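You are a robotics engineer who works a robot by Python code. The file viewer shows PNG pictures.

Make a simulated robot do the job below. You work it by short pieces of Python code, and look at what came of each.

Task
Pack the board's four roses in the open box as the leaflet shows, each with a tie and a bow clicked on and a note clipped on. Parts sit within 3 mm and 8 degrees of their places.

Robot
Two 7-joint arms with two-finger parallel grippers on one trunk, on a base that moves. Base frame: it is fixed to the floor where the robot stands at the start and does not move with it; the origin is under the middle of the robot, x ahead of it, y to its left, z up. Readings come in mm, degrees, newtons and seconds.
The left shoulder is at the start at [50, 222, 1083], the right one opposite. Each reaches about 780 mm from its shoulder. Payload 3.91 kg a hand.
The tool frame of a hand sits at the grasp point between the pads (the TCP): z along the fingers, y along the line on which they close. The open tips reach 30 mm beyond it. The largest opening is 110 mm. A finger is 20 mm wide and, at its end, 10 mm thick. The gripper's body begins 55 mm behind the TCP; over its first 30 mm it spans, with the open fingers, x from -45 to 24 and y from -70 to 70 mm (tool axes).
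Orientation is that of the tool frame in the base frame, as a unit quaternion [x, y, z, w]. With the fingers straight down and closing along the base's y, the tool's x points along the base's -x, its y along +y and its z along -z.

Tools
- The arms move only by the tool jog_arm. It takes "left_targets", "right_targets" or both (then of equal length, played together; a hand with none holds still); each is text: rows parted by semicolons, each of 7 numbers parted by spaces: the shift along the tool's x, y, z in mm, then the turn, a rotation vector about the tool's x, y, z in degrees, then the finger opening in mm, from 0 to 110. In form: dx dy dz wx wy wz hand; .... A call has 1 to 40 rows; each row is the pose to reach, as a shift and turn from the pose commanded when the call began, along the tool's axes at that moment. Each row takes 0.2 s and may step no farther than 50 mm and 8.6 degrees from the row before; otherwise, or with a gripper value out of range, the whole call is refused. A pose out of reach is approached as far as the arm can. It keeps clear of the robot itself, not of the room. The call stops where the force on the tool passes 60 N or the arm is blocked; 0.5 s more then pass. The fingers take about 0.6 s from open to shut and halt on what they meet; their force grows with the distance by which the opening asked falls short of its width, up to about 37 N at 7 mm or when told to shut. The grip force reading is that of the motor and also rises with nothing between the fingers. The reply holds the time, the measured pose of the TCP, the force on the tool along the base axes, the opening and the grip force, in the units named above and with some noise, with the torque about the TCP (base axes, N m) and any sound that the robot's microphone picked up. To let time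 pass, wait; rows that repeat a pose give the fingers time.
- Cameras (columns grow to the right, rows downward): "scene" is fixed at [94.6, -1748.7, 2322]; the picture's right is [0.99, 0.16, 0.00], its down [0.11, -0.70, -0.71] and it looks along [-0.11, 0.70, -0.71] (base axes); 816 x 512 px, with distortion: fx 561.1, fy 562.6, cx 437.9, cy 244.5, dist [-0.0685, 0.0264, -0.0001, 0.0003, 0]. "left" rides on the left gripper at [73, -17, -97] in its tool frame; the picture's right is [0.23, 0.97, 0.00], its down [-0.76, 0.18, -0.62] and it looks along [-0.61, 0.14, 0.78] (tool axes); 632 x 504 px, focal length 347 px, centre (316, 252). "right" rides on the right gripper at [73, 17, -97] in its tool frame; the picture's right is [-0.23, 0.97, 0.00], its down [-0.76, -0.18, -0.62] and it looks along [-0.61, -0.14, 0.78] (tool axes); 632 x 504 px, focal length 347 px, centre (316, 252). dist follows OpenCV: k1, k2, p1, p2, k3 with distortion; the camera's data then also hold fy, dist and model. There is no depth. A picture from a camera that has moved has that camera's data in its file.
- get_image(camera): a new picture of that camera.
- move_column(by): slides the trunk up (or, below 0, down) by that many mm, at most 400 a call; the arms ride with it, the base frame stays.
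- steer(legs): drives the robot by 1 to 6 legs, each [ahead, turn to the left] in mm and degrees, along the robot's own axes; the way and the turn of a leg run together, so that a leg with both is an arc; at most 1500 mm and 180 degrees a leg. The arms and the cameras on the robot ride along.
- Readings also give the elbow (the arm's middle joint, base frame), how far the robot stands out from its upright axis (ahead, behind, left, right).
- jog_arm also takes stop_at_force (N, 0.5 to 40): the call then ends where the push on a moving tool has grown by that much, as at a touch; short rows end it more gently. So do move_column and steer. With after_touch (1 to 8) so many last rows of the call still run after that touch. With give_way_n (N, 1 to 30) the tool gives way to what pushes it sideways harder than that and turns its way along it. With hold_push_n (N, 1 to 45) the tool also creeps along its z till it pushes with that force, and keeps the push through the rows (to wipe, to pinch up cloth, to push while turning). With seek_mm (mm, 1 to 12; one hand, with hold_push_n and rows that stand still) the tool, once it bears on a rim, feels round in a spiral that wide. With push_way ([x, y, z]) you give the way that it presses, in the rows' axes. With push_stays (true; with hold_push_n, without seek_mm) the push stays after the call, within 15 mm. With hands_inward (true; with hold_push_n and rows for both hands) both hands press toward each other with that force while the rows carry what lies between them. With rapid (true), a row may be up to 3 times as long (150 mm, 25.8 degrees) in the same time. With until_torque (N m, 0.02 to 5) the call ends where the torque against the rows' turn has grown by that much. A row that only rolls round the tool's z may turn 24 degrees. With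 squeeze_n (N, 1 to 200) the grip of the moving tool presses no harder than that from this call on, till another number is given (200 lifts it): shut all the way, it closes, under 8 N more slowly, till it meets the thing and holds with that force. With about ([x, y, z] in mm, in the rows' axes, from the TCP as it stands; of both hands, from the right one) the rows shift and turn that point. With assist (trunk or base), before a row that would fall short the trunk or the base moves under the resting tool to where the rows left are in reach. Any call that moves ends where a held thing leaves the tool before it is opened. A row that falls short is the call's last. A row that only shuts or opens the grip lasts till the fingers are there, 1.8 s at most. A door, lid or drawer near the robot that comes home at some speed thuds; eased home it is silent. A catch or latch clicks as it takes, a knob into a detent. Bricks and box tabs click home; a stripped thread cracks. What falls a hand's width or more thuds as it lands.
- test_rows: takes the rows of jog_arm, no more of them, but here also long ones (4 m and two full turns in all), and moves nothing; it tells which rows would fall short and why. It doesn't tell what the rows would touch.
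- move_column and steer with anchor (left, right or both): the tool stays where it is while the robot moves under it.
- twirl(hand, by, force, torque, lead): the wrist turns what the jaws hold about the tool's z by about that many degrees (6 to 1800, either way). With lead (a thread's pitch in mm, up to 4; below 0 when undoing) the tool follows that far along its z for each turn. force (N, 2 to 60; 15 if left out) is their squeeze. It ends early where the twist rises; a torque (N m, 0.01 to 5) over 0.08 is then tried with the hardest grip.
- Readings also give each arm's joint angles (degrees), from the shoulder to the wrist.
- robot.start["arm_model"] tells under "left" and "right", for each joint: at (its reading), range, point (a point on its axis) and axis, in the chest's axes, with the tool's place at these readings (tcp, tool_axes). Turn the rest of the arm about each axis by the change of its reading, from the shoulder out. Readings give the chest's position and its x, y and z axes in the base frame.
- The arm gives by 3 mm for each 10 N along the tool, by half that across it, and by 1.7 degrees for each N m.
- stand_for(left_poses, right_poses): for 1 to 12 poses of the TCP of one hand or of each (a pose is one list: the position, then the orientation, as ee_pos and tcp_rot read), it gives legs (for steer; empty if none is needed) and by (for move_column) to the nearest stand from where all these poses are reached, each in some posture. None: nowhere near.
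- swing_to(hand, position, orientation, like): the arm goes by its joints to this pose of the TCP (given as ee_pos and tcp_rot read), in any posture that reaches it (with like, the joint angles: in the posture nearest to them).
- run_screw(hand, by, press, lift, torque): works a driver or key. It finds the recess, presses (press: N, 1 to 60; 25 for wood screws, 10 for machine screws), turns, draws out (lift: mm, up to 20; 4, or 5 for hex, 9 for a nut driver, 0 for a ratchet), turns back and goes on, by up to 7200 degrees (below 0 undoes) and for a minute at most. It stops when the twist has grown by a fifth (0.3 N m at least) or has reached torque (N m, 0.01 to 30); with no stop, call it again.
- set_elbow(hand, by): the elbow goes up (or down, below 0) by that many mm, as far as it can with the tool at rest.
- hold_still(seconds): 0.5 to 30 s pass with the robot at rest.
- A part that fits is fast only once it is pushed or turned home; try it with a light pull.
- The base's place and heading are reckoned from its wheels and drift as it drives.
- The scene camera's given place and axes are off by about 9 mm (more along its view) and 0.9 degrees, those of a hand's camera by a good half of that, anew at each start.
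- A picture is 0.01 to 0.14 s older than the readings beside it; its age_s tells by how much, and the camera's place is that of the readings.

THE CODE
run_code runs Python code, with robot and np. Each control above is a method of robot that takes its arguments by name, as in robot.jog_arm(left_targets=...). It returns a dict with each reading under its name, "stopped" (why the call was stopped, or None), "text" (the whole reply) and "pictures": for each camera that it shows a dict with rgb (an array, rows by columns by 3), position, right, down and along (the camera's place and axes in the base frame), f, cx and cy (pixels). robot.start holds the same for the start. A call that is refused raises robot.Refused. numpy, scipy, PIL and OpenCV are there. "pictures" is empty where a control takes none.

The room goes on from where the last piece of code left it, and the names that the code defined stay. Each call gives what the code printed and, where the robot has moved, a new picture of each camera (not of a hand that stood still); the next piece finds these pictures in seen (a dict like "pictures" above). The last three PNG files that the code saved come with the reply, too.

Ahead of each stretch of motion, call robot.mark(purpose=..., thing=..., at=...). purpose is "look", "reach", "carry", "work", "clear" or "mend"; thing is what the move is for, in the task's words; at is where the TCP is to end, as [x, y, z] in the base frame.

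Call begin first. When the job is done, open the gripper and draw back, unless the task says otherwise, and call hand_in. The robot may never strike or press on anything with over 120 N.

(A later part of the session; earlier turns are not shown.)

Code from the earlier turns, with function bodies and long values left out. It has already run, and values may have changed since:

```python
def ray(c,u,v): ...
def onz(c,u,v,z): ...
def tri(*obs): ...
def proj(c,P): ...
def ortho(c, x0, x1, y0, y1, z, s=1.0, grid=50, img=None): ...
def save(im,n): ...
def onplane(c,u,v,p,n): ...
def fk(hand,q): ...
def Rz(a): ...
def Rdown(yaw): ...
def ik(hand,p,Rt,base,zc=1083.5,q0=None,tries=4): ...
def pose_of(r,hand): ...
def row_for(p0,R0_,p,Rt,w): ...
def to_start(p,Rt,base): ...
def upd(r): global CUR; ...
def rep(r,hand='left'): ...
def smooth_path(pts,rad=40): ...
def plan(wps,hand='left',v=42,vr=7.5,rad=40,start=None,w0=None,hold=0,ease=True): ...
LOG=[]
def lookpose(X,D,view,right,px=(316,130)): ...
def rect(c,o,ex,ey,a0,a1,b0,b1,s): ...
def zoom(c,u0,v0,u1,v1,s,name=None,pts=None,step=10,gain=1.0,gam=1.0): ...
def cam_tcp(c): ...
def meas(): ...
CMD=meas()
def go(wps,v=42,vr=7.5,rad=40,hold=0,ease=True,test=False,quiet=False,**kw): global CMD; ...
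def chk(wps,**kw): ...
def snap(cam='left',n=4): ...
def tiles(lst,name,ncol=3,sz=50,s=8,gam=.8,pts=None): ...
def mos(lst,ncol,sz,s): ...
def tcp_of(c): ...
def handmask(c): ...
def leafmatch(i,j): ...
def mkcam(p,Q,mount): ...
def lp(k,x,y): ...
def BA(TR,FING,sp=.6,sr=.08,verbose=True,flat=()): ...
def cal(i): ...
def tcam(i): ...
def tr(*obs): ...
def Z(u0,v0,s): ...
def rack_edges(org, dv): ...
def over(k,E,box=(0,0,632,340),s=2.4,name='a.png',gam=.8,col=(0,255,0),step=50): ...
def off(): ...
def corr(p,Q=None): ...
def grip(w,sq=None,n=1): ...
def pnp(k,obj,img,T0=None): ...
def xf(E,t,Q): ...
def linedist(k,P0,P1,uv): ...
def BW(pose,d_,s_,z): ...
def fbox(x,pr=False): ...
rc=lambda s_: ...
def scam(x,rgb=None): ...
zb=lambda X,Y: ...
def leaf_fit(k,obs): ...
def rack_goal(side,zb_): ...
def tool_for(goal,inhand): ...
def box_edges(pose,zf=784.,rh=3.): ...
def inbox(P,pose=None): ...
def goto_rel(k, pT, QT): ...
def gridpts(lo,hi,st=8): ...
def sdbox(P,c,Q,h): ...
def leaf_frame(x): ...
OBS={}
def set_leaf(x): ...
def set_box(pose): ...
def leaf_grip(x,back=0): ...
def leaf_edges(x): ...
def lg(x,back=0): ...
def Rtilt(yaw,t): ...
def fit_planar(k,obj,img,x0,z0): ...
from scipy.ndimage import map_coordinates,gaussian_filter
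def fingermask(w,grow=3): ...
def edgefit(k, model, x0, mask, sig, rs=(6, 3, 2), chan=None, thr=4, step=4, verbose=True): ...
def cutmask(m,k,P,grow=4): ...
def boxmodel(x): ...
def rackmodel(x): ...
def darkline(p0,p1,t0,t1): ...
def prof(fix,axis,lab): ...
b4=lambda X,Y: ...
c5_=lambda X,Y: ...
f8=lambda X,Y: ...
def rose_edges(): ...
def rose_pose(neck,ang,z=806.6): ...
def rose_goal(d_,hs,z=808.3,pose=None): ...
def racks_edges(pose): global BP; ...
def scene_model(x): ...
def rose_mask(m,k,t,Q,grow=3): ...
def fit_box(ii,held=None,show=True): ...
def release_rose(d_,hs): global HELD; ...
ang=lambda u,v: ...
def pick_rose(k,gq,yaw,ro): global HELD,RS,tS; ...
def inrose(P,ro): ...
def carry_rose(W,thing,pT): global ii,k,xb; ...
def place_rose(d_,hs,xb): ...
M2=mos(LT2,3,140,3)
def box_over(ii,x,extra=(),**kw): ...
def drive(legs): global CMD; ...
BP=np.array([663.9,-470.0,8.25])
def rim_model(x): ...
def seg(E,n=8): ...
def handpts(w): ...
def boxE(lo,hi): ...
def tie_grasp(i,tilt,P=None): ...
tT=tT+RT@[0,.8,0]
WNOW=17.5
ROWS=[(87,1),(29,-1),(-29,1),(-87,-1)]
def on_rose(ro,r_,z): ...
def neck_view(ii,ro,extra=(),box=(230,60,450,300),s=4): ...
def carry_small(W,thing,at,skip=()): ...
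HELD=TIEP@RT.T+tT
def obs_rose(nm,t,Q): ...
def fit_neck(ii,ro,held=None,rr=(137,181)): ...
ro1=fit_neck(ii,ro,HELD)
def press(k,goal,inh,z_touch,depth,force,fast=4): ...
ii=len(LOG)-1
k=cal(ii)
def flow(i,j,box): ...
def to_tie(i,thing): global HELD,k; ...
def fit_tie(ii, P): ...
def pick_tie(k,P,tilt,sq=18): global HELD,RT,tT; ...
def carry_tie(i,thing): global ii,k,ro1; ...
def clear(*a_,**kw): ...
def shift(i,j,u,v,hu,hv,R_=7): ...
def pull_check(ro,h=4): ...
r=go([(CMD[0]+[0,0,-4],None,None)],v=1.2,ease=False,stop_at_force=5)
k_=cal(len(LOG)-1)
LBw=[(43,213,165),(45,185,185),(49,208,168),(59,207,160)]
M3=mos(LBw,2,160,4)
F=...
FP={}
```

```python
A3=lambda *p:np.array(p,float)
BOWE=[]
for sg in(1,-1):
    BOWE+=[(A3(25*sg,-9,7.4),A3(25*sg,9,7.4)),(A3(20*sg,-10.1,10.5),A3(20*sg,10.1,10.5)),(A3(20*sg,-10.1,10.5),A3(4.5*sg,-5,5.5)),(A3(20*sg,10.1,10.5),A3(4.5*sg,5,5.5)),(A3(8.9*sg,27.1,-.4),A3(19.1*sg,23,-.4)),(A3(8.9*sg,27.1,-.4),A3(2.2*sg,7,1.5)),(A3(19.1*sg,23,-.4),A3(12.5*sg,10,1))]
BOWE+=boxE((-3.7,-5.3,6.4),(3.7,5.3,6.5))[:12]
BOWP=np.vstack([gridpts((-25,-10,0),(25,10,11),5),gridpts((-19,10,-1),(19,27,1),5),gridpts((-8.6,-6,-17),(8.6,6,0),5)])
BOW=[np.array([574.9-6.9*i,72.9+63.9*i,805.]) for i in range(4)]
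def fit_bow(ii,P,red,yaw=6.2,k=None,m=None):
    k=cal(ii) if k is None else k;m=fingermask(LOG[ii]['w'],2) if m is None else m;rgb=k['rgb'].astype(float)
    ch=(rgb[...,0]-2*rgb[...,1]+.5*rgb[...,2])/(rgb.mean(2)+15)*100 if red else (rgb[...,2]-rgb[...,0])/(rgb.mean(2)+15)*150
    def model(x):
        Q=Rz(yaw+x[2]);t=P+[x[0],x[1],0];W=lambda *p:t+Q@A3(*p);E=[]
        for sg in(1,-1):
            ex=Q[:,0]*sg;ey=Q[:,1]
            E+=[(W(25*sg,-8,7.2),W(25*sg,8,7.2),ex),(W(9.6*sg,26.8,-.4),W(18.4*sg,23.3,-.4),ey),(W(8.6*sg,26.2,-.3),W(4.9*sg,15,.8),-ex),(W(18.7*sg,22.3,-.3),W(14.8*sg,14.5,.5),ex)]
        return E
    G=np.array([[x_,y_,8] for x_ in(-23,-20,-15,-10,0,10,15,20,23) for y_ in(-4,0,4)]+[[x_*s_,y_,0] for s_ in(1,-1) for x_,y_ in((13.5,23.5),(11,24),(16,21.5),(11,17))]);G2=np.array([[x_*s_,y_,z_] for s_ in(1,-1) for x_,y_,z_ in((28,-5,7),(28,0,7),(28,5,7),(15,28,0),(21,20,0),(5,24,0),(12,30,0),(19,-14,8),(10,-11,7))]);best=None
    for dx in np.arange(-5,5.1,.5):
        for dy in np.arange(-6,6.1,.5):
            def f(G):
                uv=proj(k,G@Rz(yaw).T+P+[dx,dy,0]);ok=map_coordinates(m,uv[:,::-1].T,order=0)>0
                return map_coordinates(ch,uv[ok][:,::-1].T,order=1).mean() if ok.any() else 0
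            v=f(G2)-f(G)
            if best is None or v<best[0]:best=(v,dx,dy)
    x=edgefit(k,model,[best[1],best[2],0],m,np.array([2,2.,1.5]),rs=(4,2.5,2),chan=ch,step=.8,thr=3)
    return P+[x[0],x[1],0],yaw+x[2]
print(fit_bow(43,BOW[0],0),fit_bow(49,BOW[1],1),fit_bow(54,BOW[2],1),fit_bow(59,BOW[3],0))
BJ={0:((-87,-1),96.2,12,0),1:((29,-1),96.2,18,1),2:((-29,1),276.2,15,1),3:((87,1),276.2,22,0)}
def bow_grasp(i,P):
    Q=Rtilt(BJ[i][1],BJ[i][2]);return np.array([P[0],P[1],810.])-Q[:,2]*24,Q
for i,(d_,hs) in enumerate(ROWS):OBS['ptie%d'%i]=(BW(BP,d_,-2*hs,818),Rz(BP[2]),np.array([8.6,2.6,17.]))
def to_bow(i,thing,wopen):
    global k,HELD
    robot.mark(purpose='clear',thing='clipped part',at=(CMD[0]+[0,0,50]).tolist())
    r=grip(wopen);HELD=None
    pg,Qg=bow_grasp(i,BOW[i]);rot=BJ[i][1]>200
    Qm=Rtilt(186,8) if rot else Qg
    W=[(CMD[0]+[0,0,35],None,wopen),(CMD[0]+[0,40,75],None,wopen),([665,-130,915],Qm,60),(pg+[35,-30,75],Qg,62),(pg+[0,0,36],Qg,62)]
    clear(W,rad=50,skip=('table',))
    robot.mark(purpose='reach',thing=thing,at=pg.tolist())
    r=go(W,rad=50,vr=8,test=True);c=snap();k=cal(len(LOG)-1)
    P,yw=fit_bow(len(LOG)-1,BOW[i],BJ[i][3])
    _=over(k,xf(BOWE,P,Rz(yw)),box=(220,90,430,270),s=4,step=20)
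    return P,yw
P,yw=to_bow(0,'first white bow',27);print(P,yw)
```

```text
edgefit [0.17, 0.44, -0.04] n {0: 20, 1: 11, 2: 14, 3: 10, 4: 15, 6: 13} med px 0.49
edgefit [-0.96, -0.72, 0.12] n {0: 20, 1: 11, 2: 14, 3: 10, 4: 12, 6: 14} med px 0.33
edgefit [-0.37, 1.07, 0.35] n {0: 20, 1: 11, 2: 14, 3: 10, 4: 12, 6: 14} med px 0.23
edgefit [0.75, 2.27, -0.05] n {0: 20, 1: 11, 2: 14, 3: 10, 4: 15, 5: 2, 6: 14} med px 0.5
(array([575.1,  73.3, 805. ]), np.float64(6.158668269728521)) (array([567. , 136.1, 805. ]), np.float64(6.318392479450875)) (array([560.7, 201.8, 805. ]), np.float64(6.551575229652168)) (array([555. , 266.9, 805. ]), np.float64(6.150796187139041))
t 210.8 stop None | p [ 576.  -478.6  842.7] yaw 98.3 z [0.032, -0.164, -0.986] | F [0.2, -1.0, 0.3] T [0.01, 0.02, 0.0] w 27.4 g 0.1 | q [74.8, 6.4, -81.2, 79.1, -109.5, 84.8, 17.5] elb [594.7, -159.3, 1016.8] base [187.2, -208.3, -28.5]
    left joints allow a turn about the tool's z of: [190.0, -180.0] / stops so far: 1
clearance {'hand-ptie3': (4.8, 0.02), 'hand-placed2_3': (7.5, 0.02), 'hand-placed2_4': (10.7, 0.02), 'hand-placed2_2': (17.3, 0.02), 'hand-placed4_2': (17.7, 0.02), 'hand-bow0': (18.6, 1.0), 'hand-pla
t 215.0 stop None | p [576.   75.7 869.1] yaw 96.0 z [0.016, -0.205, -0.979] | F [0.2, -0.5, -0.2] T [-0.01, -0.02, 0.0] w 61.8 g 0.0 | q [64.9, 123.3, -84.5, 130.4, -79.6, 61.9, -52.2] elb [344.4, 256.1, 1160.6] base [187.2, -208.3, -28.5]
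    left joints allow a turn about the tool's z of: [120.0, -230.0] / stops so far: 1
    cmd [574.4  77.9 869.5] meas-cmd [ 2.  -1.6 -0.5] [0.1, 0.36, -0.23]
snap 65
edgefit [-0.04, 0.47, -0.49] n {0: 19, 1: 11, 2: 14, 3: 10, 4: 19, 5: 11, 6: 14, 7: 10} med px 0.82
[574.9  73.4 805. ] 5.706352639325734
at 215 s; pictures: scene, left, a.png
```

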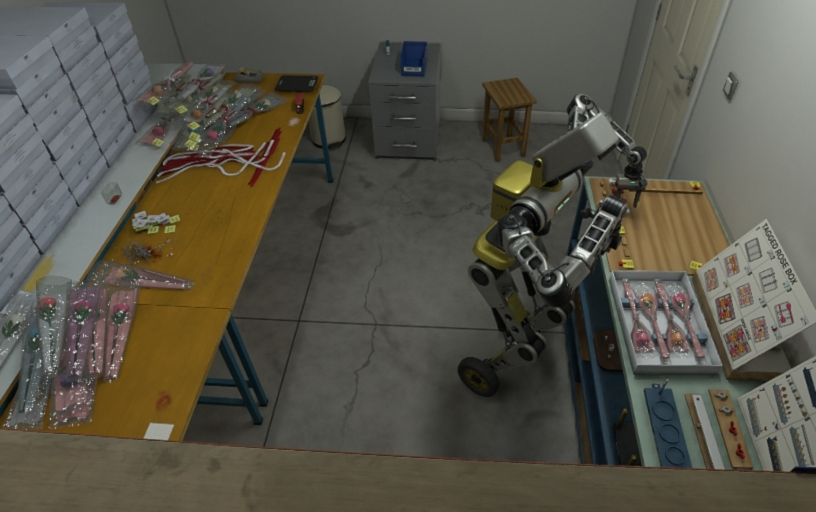

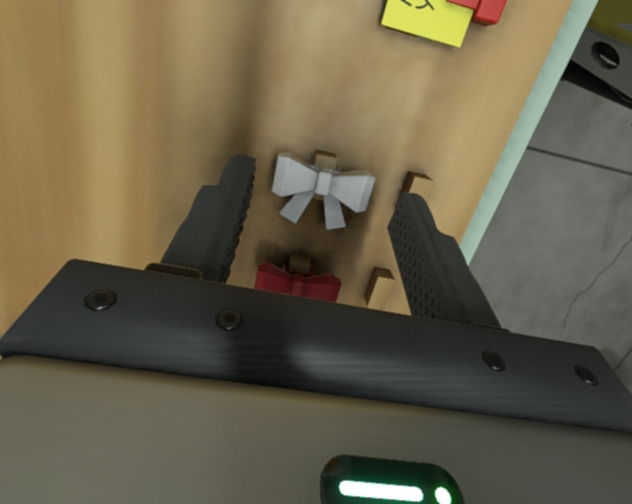

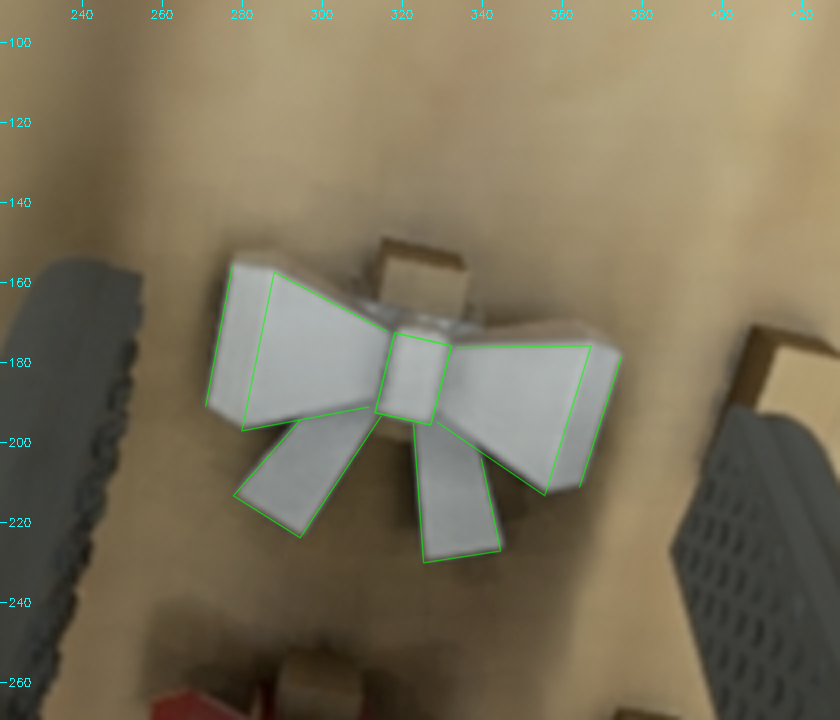

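```python
BOW[1][:2]=[567.4,136.6];BOW[2][:2]=[560.6,201.3];BOW[3][:2]=[554.2,265.8]
def pick_bow(i,k,P,yw,sq=14):
    global tB,RB,HELD,WNOW
    pg,Qg=bow_grasp(i,P);p,Q=goto_rel(k,pg,Qg)
    r=go([(p+[0,0,22],Q,61),(p,Q,60)],v=14,rad=6,quiet=True)
    c0=snap();i0=len(LOG)-1;k0=cal(i0);P1,y1=fit_bow(i0,P,BJ[i][3])
    r=grip(0,sq);WNOW=r['left_width'];assert 46<WNOW<52
    tB=Qg.T@(P1-k0['tcp']);print('in hand',tB);tB[1]=0;RB=Qg.T@Rz(6.2);HELD=BOWP@RB.T+tB
def fit_neck(ii,ro,held=None,rr=(137,181),ties=True):
    k=cal(ii);t,Q=ro;m=fingermask(LOG[ii]['w'],2)
    if held is not None:m=cutmask(m,k,held@k['Rt'].T+k['tcp'],2)
    if ties:m=cutmask(m,k,gridpts((143.5,-9,-9),(150.5,9,25),20)@Q.T+t,1)
    side=np.sign((k['position']-t)@Q[:,1]);rgb=k['rgb'].astype(float);ch=(rgb[...,0]-rgb[...,1])*3
    def model(x):
        W=lambda r_,y,z:t+Q@np.array([r_,y+x[0]+np.radians(x[1])*(r_-150),z]);hw=5.0+x[2];E=[]
        for r0,r1,w0,w1 in((rr[0],rr[1],hw,hw),(188,212,5.6+x[3],7.9+x[3])):
            E+=[(W(r0,side*w0,-5.3),W(r1,side*w1,-5.3),Q[:,1]*side),(W(r0,-side*w0,5.3),W(r1,-side*w1,5.3),-Q[:,1]*side)]
        return E
    x=edgefit(k,model,[0,0,0,0],m,np.array([2,.4,.2,1.]),rs=(5,3,2),chan=ch,step=1.,thr=3)
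    Qn=Rz(x[1])@Q;return t+Q@[150,x[0],0]-Qn[:,0]*150,Qn
def bow_goal(ro,z,r_=173.5):
    p=ro[0]+ro[1][:,0]*r_;return np.array([p[0],p[1],z]),ro[1]@Rz(-90)
def carry_bow(i,thing):
    global ro1,k,ii
    ro=rose_goal(*BJ[i][0],810.3);pT,QT=tool_for(bow_goal(ro,844),(tB,RB));OBS.pop('bow%d'%i,None);rot=BJ[i][1]>200
    W=[(CMD[0]+[0,0,42],None,None),(CMD[0]+[40,-35,75],None,None),([660,-110,915],Rtilt(186,8) if rot else QT,None),(pT+[0,20,48],QT,None),(pT,QT,None)]
    ii=carry_small(W,thing,pT-[0,0,24.5]);k=cal(ii)
    ro1=fit_neck(ii,ro,HELD)
    _=neck_view(ii,ro1,xf(xf(BOWE,tB,RB),k['tcp'],k['Rt']),box=(220,40,440,310),s=3.4)
pick_bow(0,k,P,yw);carry_bow(0,'first white bow')
```

```text
cmd [572.3  79.9 834. ] meas-cmd [ 1.6 -0.9 -0.1] [-0.09, 0.47, -0.45]
snap 66
edgefit [-0.27, 0.23, 0.08] n {0: 19, 1: 11, 2: 14, 3: 10, 4: 10, 5: 11, 6: 14, 7: 10} med px 0.51
t 217.8 stop None | p [574.2  78.2 833.6] yaw 95.9 z [0.021, -0.209, -0.978] | F [0.7, -0.6, 1.4] T [-0.01, 0.01, 0.01] w 49.1 g 11.2 | q [64.1, 121.0, -91.5, 129.1, -84.2, 55.3, -52.2] elb [357.3, 255.1, 1149.8] base [187.2, -208.3, -28.5]
    left joints allow a turn about the tool's z of: [120.0, -220.0] / stops so far: 1
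in hand [-0.7 -0.1 29.4]
clearance {'load-placed2_4': (10.8, 1.0), 'load-placed2_5': (11.4, 1.0), 'hand-placed4_1': (12.2, 1.0), 'load-placed4_0': (12.5, 1.0), 'hand-box near': (12.8, 1.0), 'load-placed4_1': (14.8, 1.0), 'han
t 221.8 stop None | p [ 573.  -451.9  872.8] yaw 98.1 z [0.025, -0.208, -0.978] | F [-0.4, 0.0, -1.1] T [0.02, 0.02, 0.0] w 49.1 g 11.5 | q [75.2, 12.8, -77.5, 89.6, -108.6, 87.3, 20.2] elb [611.5, -128.5, 1019.2] base [187.2, -208.3, -28.5]
    left joints allow a turn about the tool's z of: [190.0, -170.0] / stops so far: 1
    cmd [ 572.9 -448.9  872.9] meas-cmd [ 0.3 -2.3 -0.6] [-0.12, 0.26, -0.22]
snap 67
edgefit [1.02, -0.11, -0.02, 0.0] n {0: 17, 1: 15} med px 0.06
at 222 s; pictures: scene, left, a.png
```

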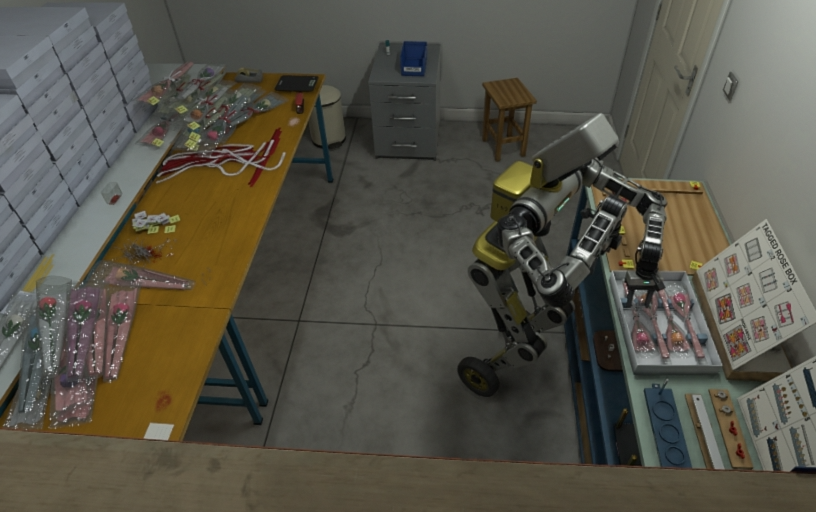

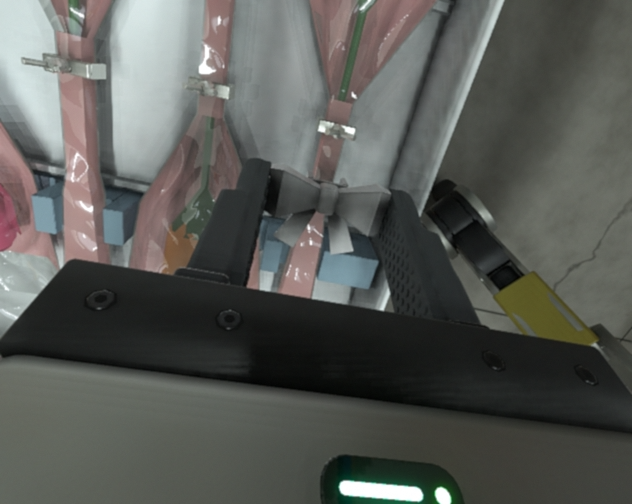

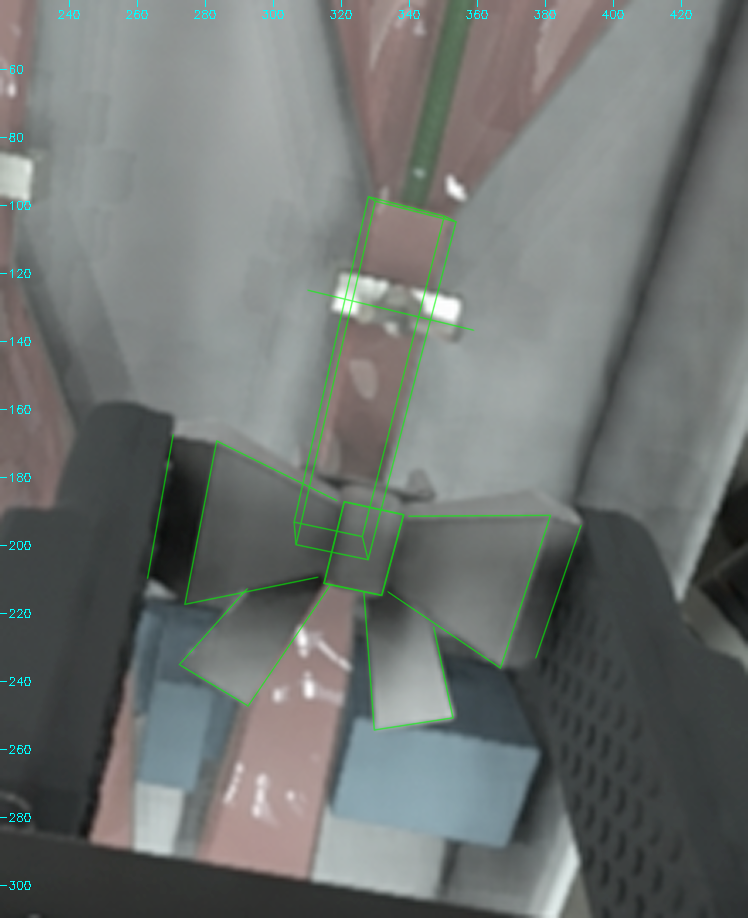

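```python
import inspect
print(CMD, ro1, tB, RB, ii)
print(bow_goal(ro1,819.5))
print(BJ, BOW)
```

```text
(array([ 572.9, -448.9,  872.9]), array([[ 0.1, -1. ,  0. ],
       [-1. , -0.1, -0.2],
       [ 0.2,  0. , -1. ]])) (array([ 597.3, -626.2,  810.3]), array([[-0.1, -1. ,  0. ],
       [ 1. , -0.1,  0. ],
       [ 0. ,  0. ,  1. ]])) [-0.7  0.  29.4] [[ 0.  -1.   0.2]
 [-1.  -0.   0. ]
 [ 0.  -0.2 -1. ]] 67
(array([ 572.7, -454.4,  819.5]), array([[ 1. , -0.1,  0. ],
       [ 0.1,  1. ,  0. ],
       [ 0. ,  0. ,  1. ]]))
{0: ((-87, -1), 96.2, 12, 0), 1: ((29, -1), 96.2, 18, 1), 2: ((-29, 1), 276.2, 15, 1), 3: ((87, 1), 276.2, 22, 0)} [array([574.9,  72.9, 805. ]), array([567.4, 136.6, 805. ]), array([560.6, 201.3, 805. ]), array([554.2, 265.8, 805. ])]
at 222 s; pictures: none, as the robot has not moved
```

```python
g=bow_goal(ro1,819.5)
robot.mark(purpose='work',thing='white bow onto the near pink rose',at=tool_for(g,(tB,RB))[0].tolist())
r=press(k,g,(tB,RB),None,1.2,6,fast=3)
print(r['text'])
```

```text
shift [ -1.2   2.2 -23.9]
t 224.1 stop None | p [ 571.7 -449.6  850.1] yaw 98.1 z [0.025, -0.211, -0.977] | F [0.7, 0.3, 4.9] T [0.07, -0.02, -0.06] w 49.1 g 10.9 | q [73.0, 13.4, -79.1, 89.8, -110.5, 85.0, 20.2] elb [610.7, -125.8, 1011.0] base [187.2, -208.3, -28.5]
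    left joints allow a turn about the tool's z of: [190.0, -180.0] / heard: snap / stops so far: 1
    cmd [ 571.7 -446.7  847.7] meas-cmd [ 0.4 -1.3  2.4] [-0.38, 0.54, -0.32]
snap 68
part at [-87.9  29.4 821.2]
clock: 224.1
left_ee_pos: [571.7, -449.6, 850.1]
left_tcp_rot: [0.751, -0.652, 0.079, 0.072]
left_wrist_force: [0.7, 0.3, 4.9]
left_wrist_torque: [0.07, -0.02, -0.06]
left_width: 49.1
left_grip_force: 10.9
left_joint angles: [73.0, 13.4, -79.1, 89.8, -110.5, 85.0, 20.2]
left_elbow: [610.7, -125.8, 1011.0]
right_ee_pos: [401.0, -473.0, 1078.5]
right_tcp_rot: [0.244, 0.97, 0.0, 0.0]
right_wrist_force: [-0.9, 0.4, 0.1]
right_wrist_torque: [0.0, 0.01, 0.01]
right_width: 110.0
right_grip_force: 0.2
right_joint angles: [100.0, 38.0, -62.6, 119.2, -64.9, 114.3, -91.3]
right_elbow: [259.9, -689.5, 1142.6]
left joints allow a turn about the tool's z of: [190.0, -180.0]
trunk travel left (down, up): [-334.0, 148.0]
robot x, y, heading: [187.2, -208.3, -28.5]
stands out: [521.0, 293.0, 332.0, 460.0]
chest position: [186.8, -206.2, 1091.0]
chest axes: [[0.8806, -0.4738, 0.0003], [0.4738, 0.8806, 0.0], [-0.0003, 0.0002, 1.0]]
heard: snap
stops so far: 1
at 224 s; pictures: scene, left
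```

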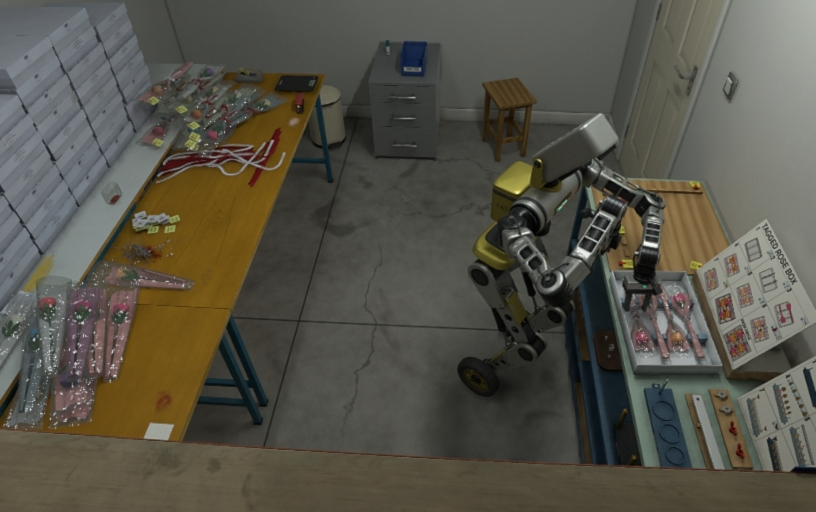

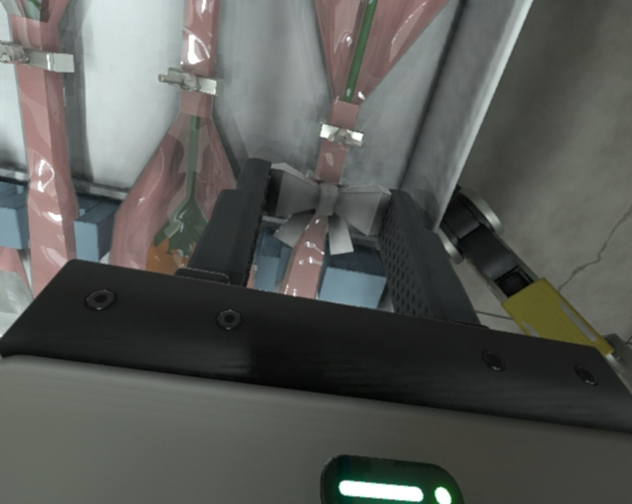

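```python
pull_check(ro1,h=5)
print(CMD[0])
```

```text
cmd [ 571.7 -446.7  852.7] meas-cmd [-0.4 -0.9 -0.4] [-0.24, 0.53, -0.37]
F [-0.2, -0.6, 0.5]
snap 69
   taper (np.int64(365), np.int64(33)) moved [0.1 0. ] if it stayed behind [-1.9  1.2]
   stem (np.int64(309), np.int64(252)) moved [ 0.  -0.1] if it stayed behind [-0.3 -3.6]
   next rose (np.int64(464), np.int64(167)) moved [-3.2 -2.4] if it stayed behind [-3.8 -2. ]
   next rose (np.int64(196), np.int64(103)) moved [ 1.7 -0.9] if it stayed behind [ 2.5 -0.6]
    cmd [ 571.7 -446.7  848.3] meas-cmd [-0.  -1.7  1.6] [-0.29, 0.49, -0.3]
[ 571.7 -446.7  848.3]
at 226 s; pictures: scene
```

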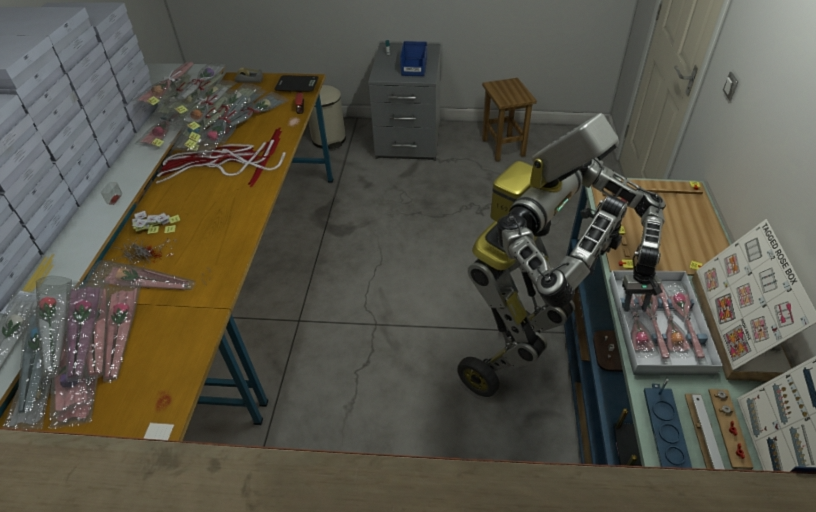

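```python
print(list(OBS.keys())); print(OBS.get('bow1'))
P,yw=to_bow(1,'red bow',56)
print(P,yw,P-BOW[1])
```

```text
['leaflet', 'box far', 'box near', 'box left', 'box right', 'riser', 'wall', 'table', 'bow1', 'bow2', 'bow3', 'placed1_0', 'placed1_1', 'placed1_2', 'placed1_3', 'placed1_4', 'placed1_5', 'placed2_0', 'placed2_1', 'placed2_2', 'placed2_3', 'placed2_4', 'placed2_5', 'placed3_0', 'placed3_1', 'placed3_2', 'placed3_3', 'placed3_4', 'placed3_5', 'placed4_0', 'placed4_1', 'placed4_2', 'placed4_3', 'placed4_4', 'placed4_5', 'rack1', 'rack-1', 'ptie0', 'ptie1', 'ptie2', 'ptie3']
(array([569.3, 142.4, 804. ]), array([[ 1. , -0.1,  0. ],
       [ 0.1,  1. ,  0. ],
       [ 0. ,  0. ,  1. ]]), array([25., 20., 16.]))
t 226.6 stop None | p [ 572.8 -448.8  850.6] yaw 98.1 z [0.027, -0.208, -0.978] | F [0.8, -0.4, 1.2] T [-0.01, 0.01, -0.03] w 56.4 g 0.0 | q [73.0, 13.4, -79.2, 89.8, -110.7, 84.9, 20.2] elb [608.8, -126.3, 1007.8] base [187.2, -208.3, -28.5]
    left joints allow a turn about the tool's z of: [190.0, -180.0] / stops so far: 1
clearance {'hand-placed4_1': (0.0, 0.02), 'hand-placed4_2': (3.9, 0.02), 'hand-box near': (6.2, 0.02), 'hand-placed4_3': (13.2, 0.02), 'hand-placed4_0': (14.4, 0.02), 'hand-bow1': (17.6, 1.0), 'hand-p
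t 230.8 stop None | p [570.7 141.8 868.3] yaw 96.2 z [0.024, -0.308, -0.951] | F [0.3, -0.2, 0.5] T [-0.03, 0.01, -0.01] w 62.1 g 0.0 | q [66.2, 130.9, -90.6, 119.3, -65.9, 61.1, -76.9] elb [304.2, 251.3, 1161.3] base [187.2, -208.3, -28.5]
    left joints allow a turn about the tool's z of: [100.0, -340.0] / stops so far: 1
    cmd [566.6 144.  868.8] meas-cmd [ 3.8 -1.3 -1. ] [-0.03, 0.54, -0.13]
snap 70
edgefit [2.1, 0.44, -0.24] n {0: 19, 1: 11, 2: 14, 3: 10, 4: 19, 5: 11, 6: 14, 7: 10} med px 0.23
[569.5 137.  805. ] 5.964401485737409 [2.1 0.4 0. ]
at 231 s; pictures: scene, left, a.png
```

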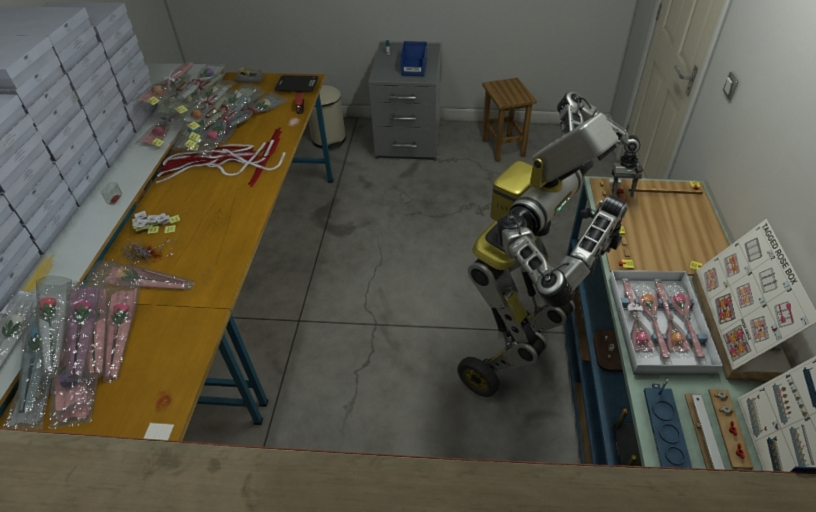

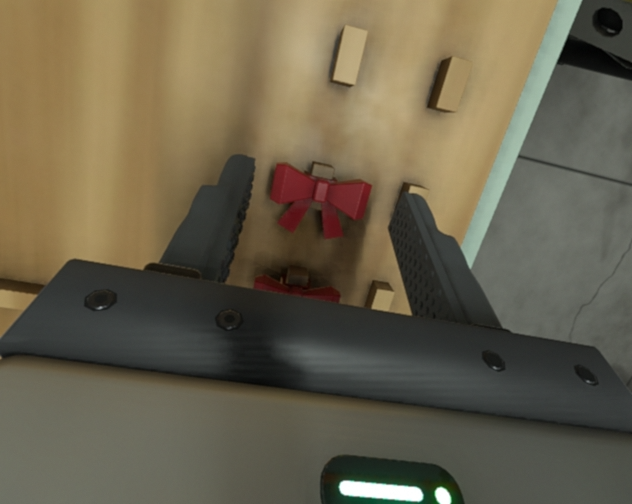

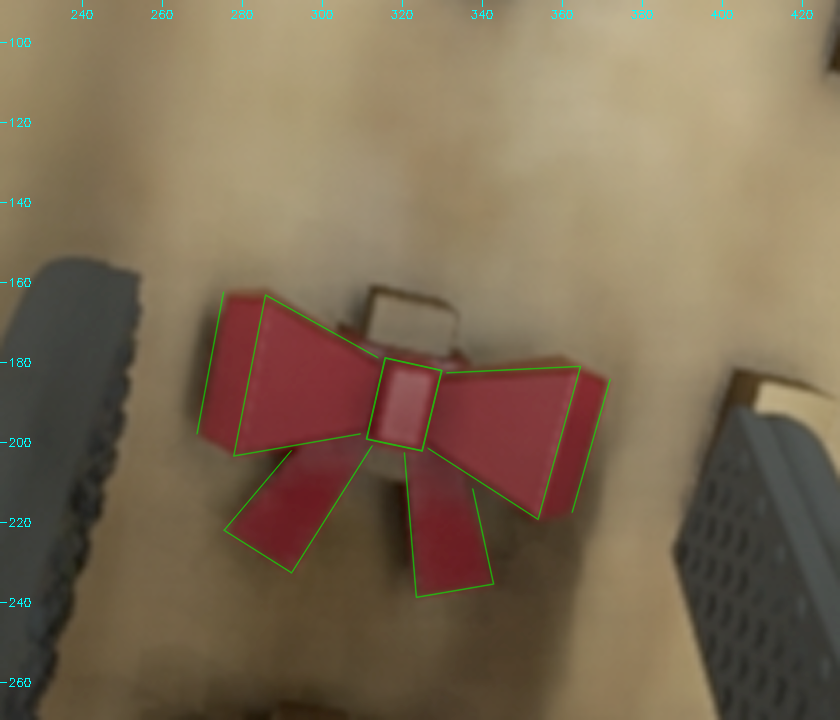

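```python
def add_pbow(i,ro):
    p,Q=bow_goal(ro,819.5);OBS['pbow%d'%i]=(p+Q@[0,8,1],Q,np.array([25.,19,10]))
add_pbow(0,ro1)
pick_bow(1,k,P,yw)
print(tB,WNOW)
carry_bow(1,'red bow onto the orange rose')
```

```text
cmd [564.9 145.7 833.9] meas-cmd [ 3.2 -2.  -1.1] [0.04, 0.36, -0.33]
snap 71
edgefit [-1.01, 0.0, -0.97] n {0: 19, 1: 11, 2: 14, 3: 10, 4: 19, 5: 11, 6: 13, 7: 10} med px 0.51
t 234.1 stop None | p [566.8 142.6 833.1] yaw 96.0 z [0.036, -0.306, -0.951] | F [-0.2, -0.4, -0.3] T [0.01, 0.0, 0.03] w 49.5 g 11.0 | q [66.0, 128.2, -97.4, 118.3, -68.7, 54.2, -78.2] elb [318.1, 254.4, 1159.8] base [187.2, -208.3, -28.5]
    left joints allow a turn about the tool's z of: [100.0, -350.0] / stops so far: 1
in hand [-2.2  0.3 28.5]
[-2.2  0.  28.5] 49.5
clearance {'load-placed3_4': (10.8, 1.0), 'hand-placed1_1': (11.4, 1.0), 'load-placed3_5': (11.4, 1.0), 'hand-placed4_1': (11.6, 1.0), 'load-placed1_0': (12.5, 1.0), 'load-placed4_0': (12.5, 1.0), 'lo
t 238.3 stop None | p [ 688.2 -434.4  870.3] yaw 98.3 z [0.033, -0.306, -0.952] | F [0.2, 0.3, -0.2] T [0.02, 0.01, 0.0] w 49.5 g 11.0 | q [73.9, 19.2, -71.7, 76.1, -107.3, 80.4, -0.4] elb [616.7, -95.0, 1016.1] base [187.2, -208.3, -28.5]
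    left joints allow a turn about the tool's z of: [170.0, -200.0] / stops so far: 1
    cmd [ 687.6 -431.   871.8] meas-cmd [ 0.1 -2.4 -0.7] [-0.02, 0.61, -0.11]
snap 72
edgefit [0.03, -0.34, 0.03, -0.17] n {0: 17, 1: 16, 3: 1} med px 0.09
at 238 s; pictures: scene, left, a.png
```

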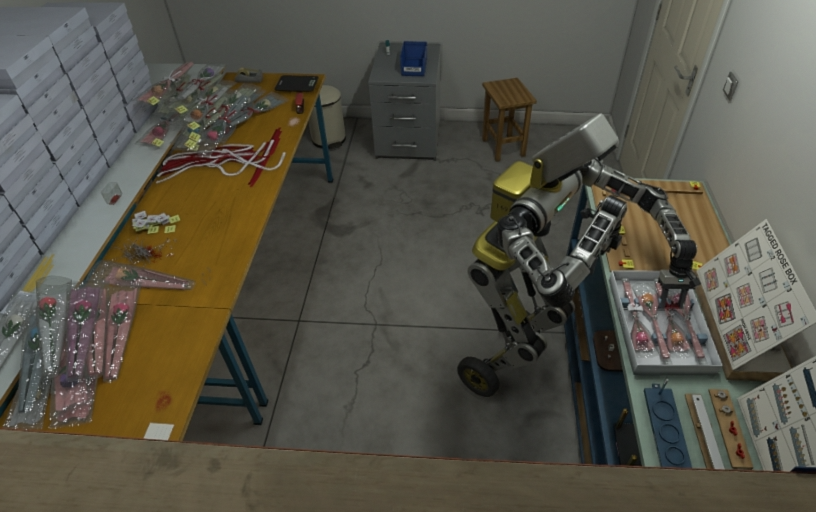

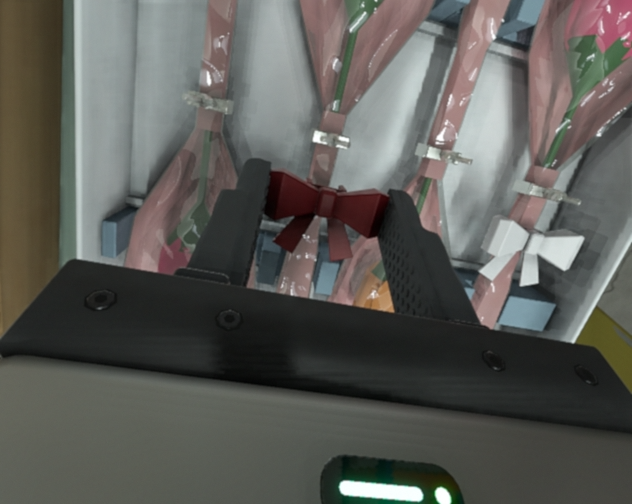

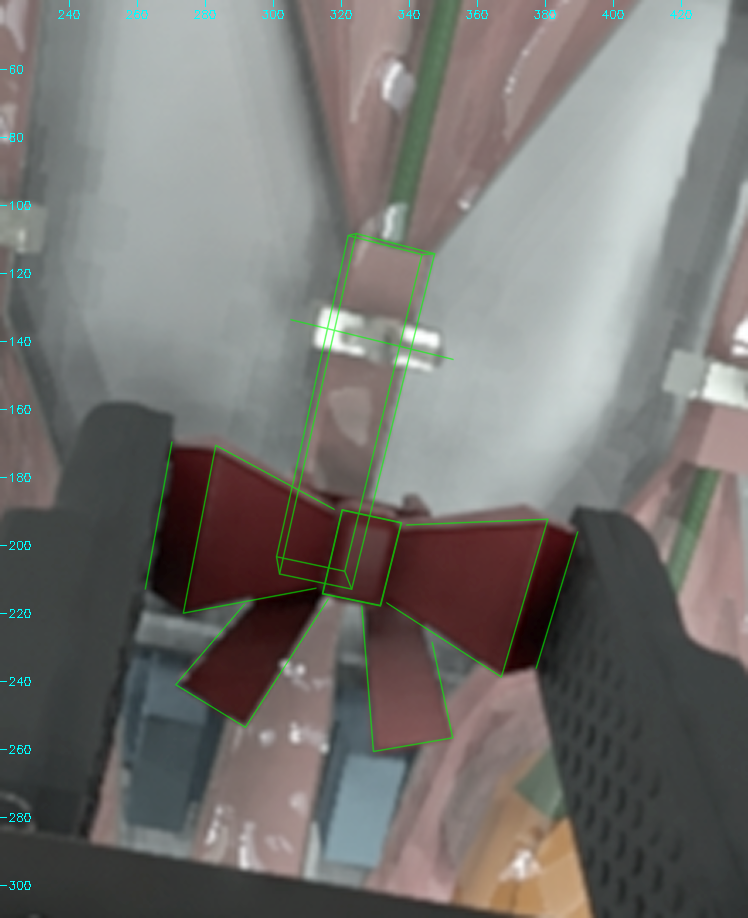

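```python
def do_press(thing):
    g=bow_goal(ro1,819.5)
    robot.mark(purpose='work',thing=thing,at=tool_for(g,(tB,RB))[0].tolist())
    r=press(k,g,(tB,RB),None,1.2,6,fast=3)
    if 'heard: snap' in r['text']:
        pull_check(ro1,h=5)
    return r
r=do_press('red bow onto the orange rose')
```

```text
shift [  0.1   2.4 -23.8]
t 240.4 stop None | p [ 687.9 -431.4  849.4] yaw 97.5 z [0.043, -0.305, -0.951] | F [-1.2, 1.3, 4.5] T [0.01, 0.01, -0.03] w 49.5 g 11.1 | q [71.9, 19.6, -72.9, 76.0, -108.9, 78.0, -1.3] elb [618.4, -93.4, 1005.8] base [187.2, -208.2, -28.5]
    left joints allow a turn about the tool's z of: [170.0, -200.0] / heard: snap / stops so far: 1
    cmd [ 687.6 -428.6  846.8] meas-cmd [ 0.2 -2.1  2.2] [-0.05, 0.5, -0.4]
snap 73
part at [ 29.3  28.8 821.2]
    cmd [ 687.6 -428.6  851.8] meas-cmd [ 0.5 -2.  -1.2] [-0.01, 0.64, -0.38]
F [0.5, 0.3, -0.1]
snap 74
   taper (np.int64(359), np.int64(44)) moved [-0. -0.] if it stayed behind [-1.9  2. ]
   stem (np.int64(309), np.int64(261)) moved [-0.1  0. ] if it stayed behind [-0.4 -3.1]
   next rose (np.int64(461), np.int64(173)) moved [-2.5 -0.8] if it stayed behind [-4.  -1.2]
   next rose (np.int64(197), np.int64(111)) moved [ 0.5 -0. ] if it stayed behind [2.4 0.2]
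    cmd [ 687.6 -428.6  847.4] meas-cmd [ 0.9 -2.   1.1] [-0.04, 0.58, -0.41]
at 242 s; pictures: scene, left
```

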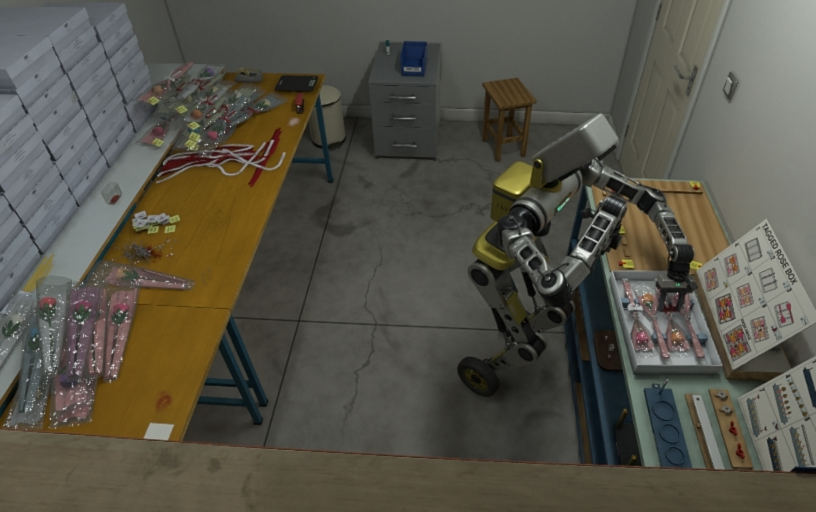

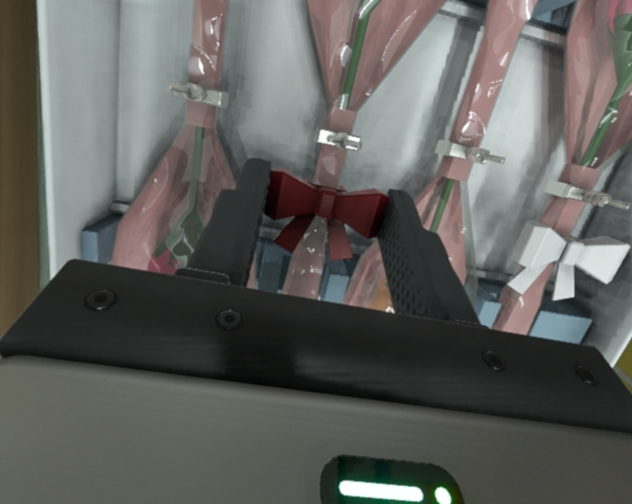

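```python
add_pbow(1,ro1)
def dry(W,**kw):
    rows,w=plan(W,'left',kw.get('v',42),kw.get('vr',7.5),kw.get('rad',40),hold=0,ease=True,start=CMD)
    print(len(rows),'rows; last',rows[-1])
    print(robot.test_rows(left_targets=';'.join(rows[:40]))['text'])
    return rows
i=2;wopen=56
pg,Qg=bow_grasp(i,BOW[i]);Qm=Rtilt(186,8)
W=[(CMD[0]+[0,0,35],None,wopen),(CMD[0]+[0,40,75],None,wopen),([665,-130,915],Qm,60),(pg+[35,-30,75],Qg,62),(pg+[0,0,36],Qg,62)]
rows=dry(W,rad=50,vr=8)
print('\n'.join(rows))
```

```text
28 rows; last -597.14 38.36 -217.75 50.66 -0.99 -170.89 62.00
every row is in reach
3.23 -0.11 -9.93 0.00 0.00 -0.00 17.14
6.20 -1.35 -40.52 0.00 0.00 -0.00 56.00
-14.65 -5.53 -76.05 0.00 0.00 -0.00 56.00
-35.77 -7.44 -89.48 1.55 -0.67 -6.86 56.32
-57.90 -8.66 -96.28 3.29 -1.43 -14.59 56.68
-80.13 -9.86 -102.80 5.03 -2.19 -22.31 57.04
-102.35 -11.06 -109.33 6.78 -2.95 -30.04 57.40
-124.57 -12.26 -115.86 8.52 -3.70 -37.77 57.76
-146.80 -13.45 -122.39 10.26 -4.46 -45.49 58.12
-169.02 -14.65 -128.91 12.00 -5.22 -53.22 58.48
-191.24 -15.85 -135.44 13.75 -5.98 -60.95 58.84
-213.46 -17.05 -141.97 15.49 -6.74 -68.67 59.20
-235.70 -17.90 -148.51 17.23 -7.49 -76.40 59.55
-257.93 -18.02 -155.10 18.98 -8.25 -84.13 59.91
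-282.55 -17.26 -162.45 21.34 -8.15 -91.72 60.13
-307.87 -15.51 -170.06 23.92 -7.74 -99.26 60.31
-333.14 -13.16 -177.68 26.54 -7.28 -106.78 60.49
-358.40 -10.78 -185.30 29.19 -6.78 -114.30 60.66
-383.66 -8.41 -192.93 31.87 -6.22 -121.80 60.84
-408.93 -6.03 -200.55 34.59 -5.62 -129.29 61.01
-434.19 -3.65 -208.18 37.35 -4.95 -136.76 61.19
-459.45 -1.28 -215.80 40.16 -4.22 -144.22 61.37
-484.72 1.10 -223.43 43.01 -3.43 -151.65 61.54
-509.98 3.48 -231.05 45.90 -2.56 -159.07 61.72
-535.38 6.51 -237.77 48.86 -1.61 -166.46 61.89
-565.52 17.31 -235.03 50.66 -0.99 -170.89 62.00
-589.38 33.01 -222.26 50.66 -0.99 -170.89 62.00
-597.14 38.36 -217.75 50.66 -0.99 -170.89 62.00
at 242 s; pictures: scene
```

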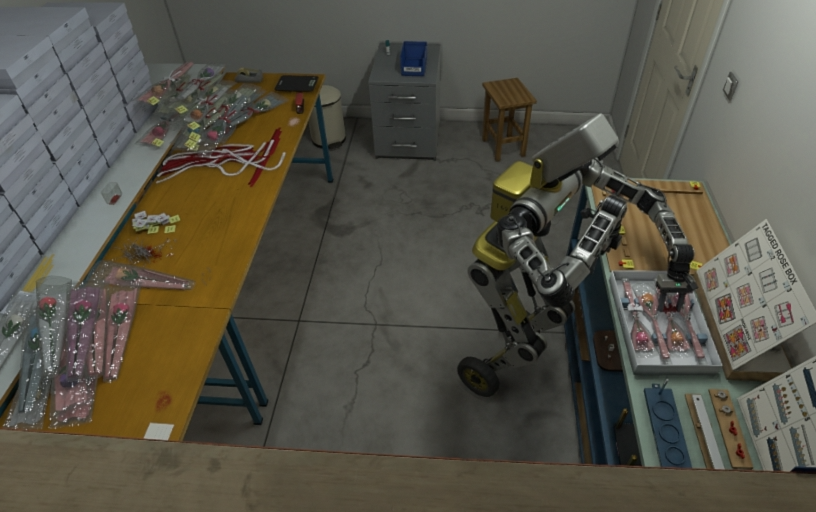

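```python
P,yw=to_bow(2,'second red bow',56)
print(P,yw,P-BOW[2])
```

```text
t 242.6 stop None | p [ 688.5 -430.9  847.3] yaw 97.7 z [0.041, -0.304, -0.952] | F [-0.2, 0.4, 0.3] T [-0.02, -0.05, -0.01] w 56.3 g 0.1 | q [71.7, 19.7, -73.0, 76.1, -109.0, 77.8, -1.3] elb [617.7, -94.9, 1003.3] base [187.2, -208.3, -28.5]
    left joints allow a turn about the tool's z of: [170.0, -200.0] / stops so far: 1
clearance {'hand-placed1_1': (1.9, 0.01), 'hand-placed4_1': (2.0, 0.01), 'hand-placed4_2': (2.4, 0.01), 'hand-pbow1': (2.4, 0.01), 'hand-placed1_2': (3.2, 0.01), 'hand-placed1_3': (12.5, 0.01), 'hand-
t 248.8 stop None | p [563.5 193.7 867.8] yaw -84.1 z [-0.036, 0.254, -0.967] | F [-0.9, 0.0, -0.2] T [0.04, 0.03, 0.01] w 62.3 g 0.1 | q [59.6, 126.9, -84.2, 127.0, -99.2, 73.6, 129.0] elb [332.8, 249.2, 1176.4] base [187.2, -208.3, -28.5]
    left joints allow a turn about the tool's z of: [300.0, -40.0] / stops so far: 1
    cmd [561.3 195.1 869.2] meas-cmd [ 2.3 -0.4 -1.2] [-0.06, 0.47, -0.14]
snap 75
edgefit [0.75, 1.35, -0.12] n {0: 20, 1: 11, 2: 14, 3: 10, 4: 20, 5: 11, 6: 14, 7: 10} med px 0.66
[561.3 202.7 805. ] 6.08157054110987 [0.7 1.4 0. ]
at 249 s; pictures: scene, left, a.png
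```

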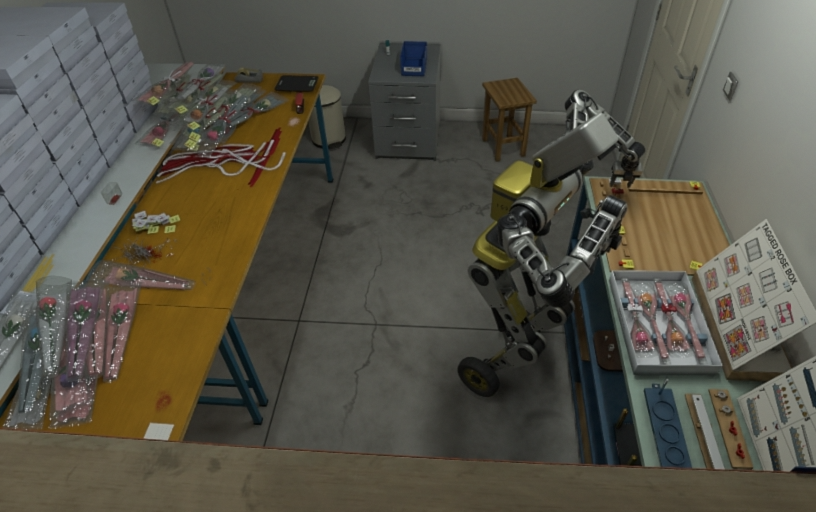

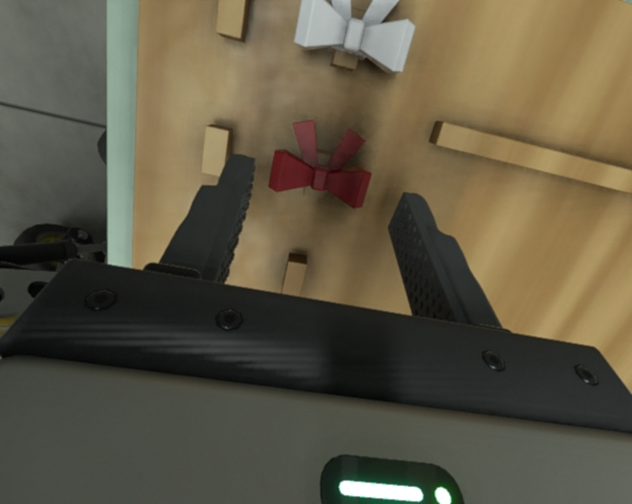

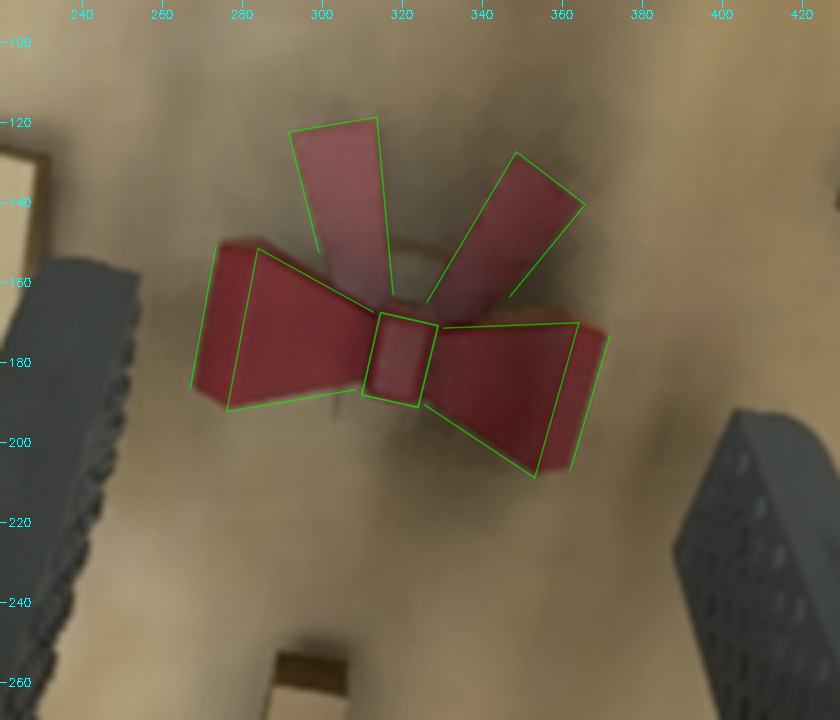

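```python
for z in (800,803.5,805):
    for uv in ((229,128),(225,177),(206,125)):
        q=onz(k,*uv,z) if onz.__code__.co_argcount==4 else None
        print(z,uv,Rz(6.2).T@(q-P))
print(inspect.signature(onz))
```

```text
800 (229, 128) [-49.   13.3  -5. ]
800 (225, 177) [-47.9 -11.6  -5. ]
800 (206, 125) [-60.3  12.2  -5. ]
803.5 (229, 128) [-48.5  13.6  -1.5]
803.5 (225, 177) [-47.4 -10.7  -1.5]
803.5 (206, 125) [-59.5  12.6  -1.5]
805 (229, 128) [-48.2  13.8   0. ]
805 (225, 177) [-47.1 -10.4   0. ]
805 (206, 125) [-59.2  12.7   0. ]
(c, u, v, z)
at 249 s; pictures: none, as the robot has not moved
```

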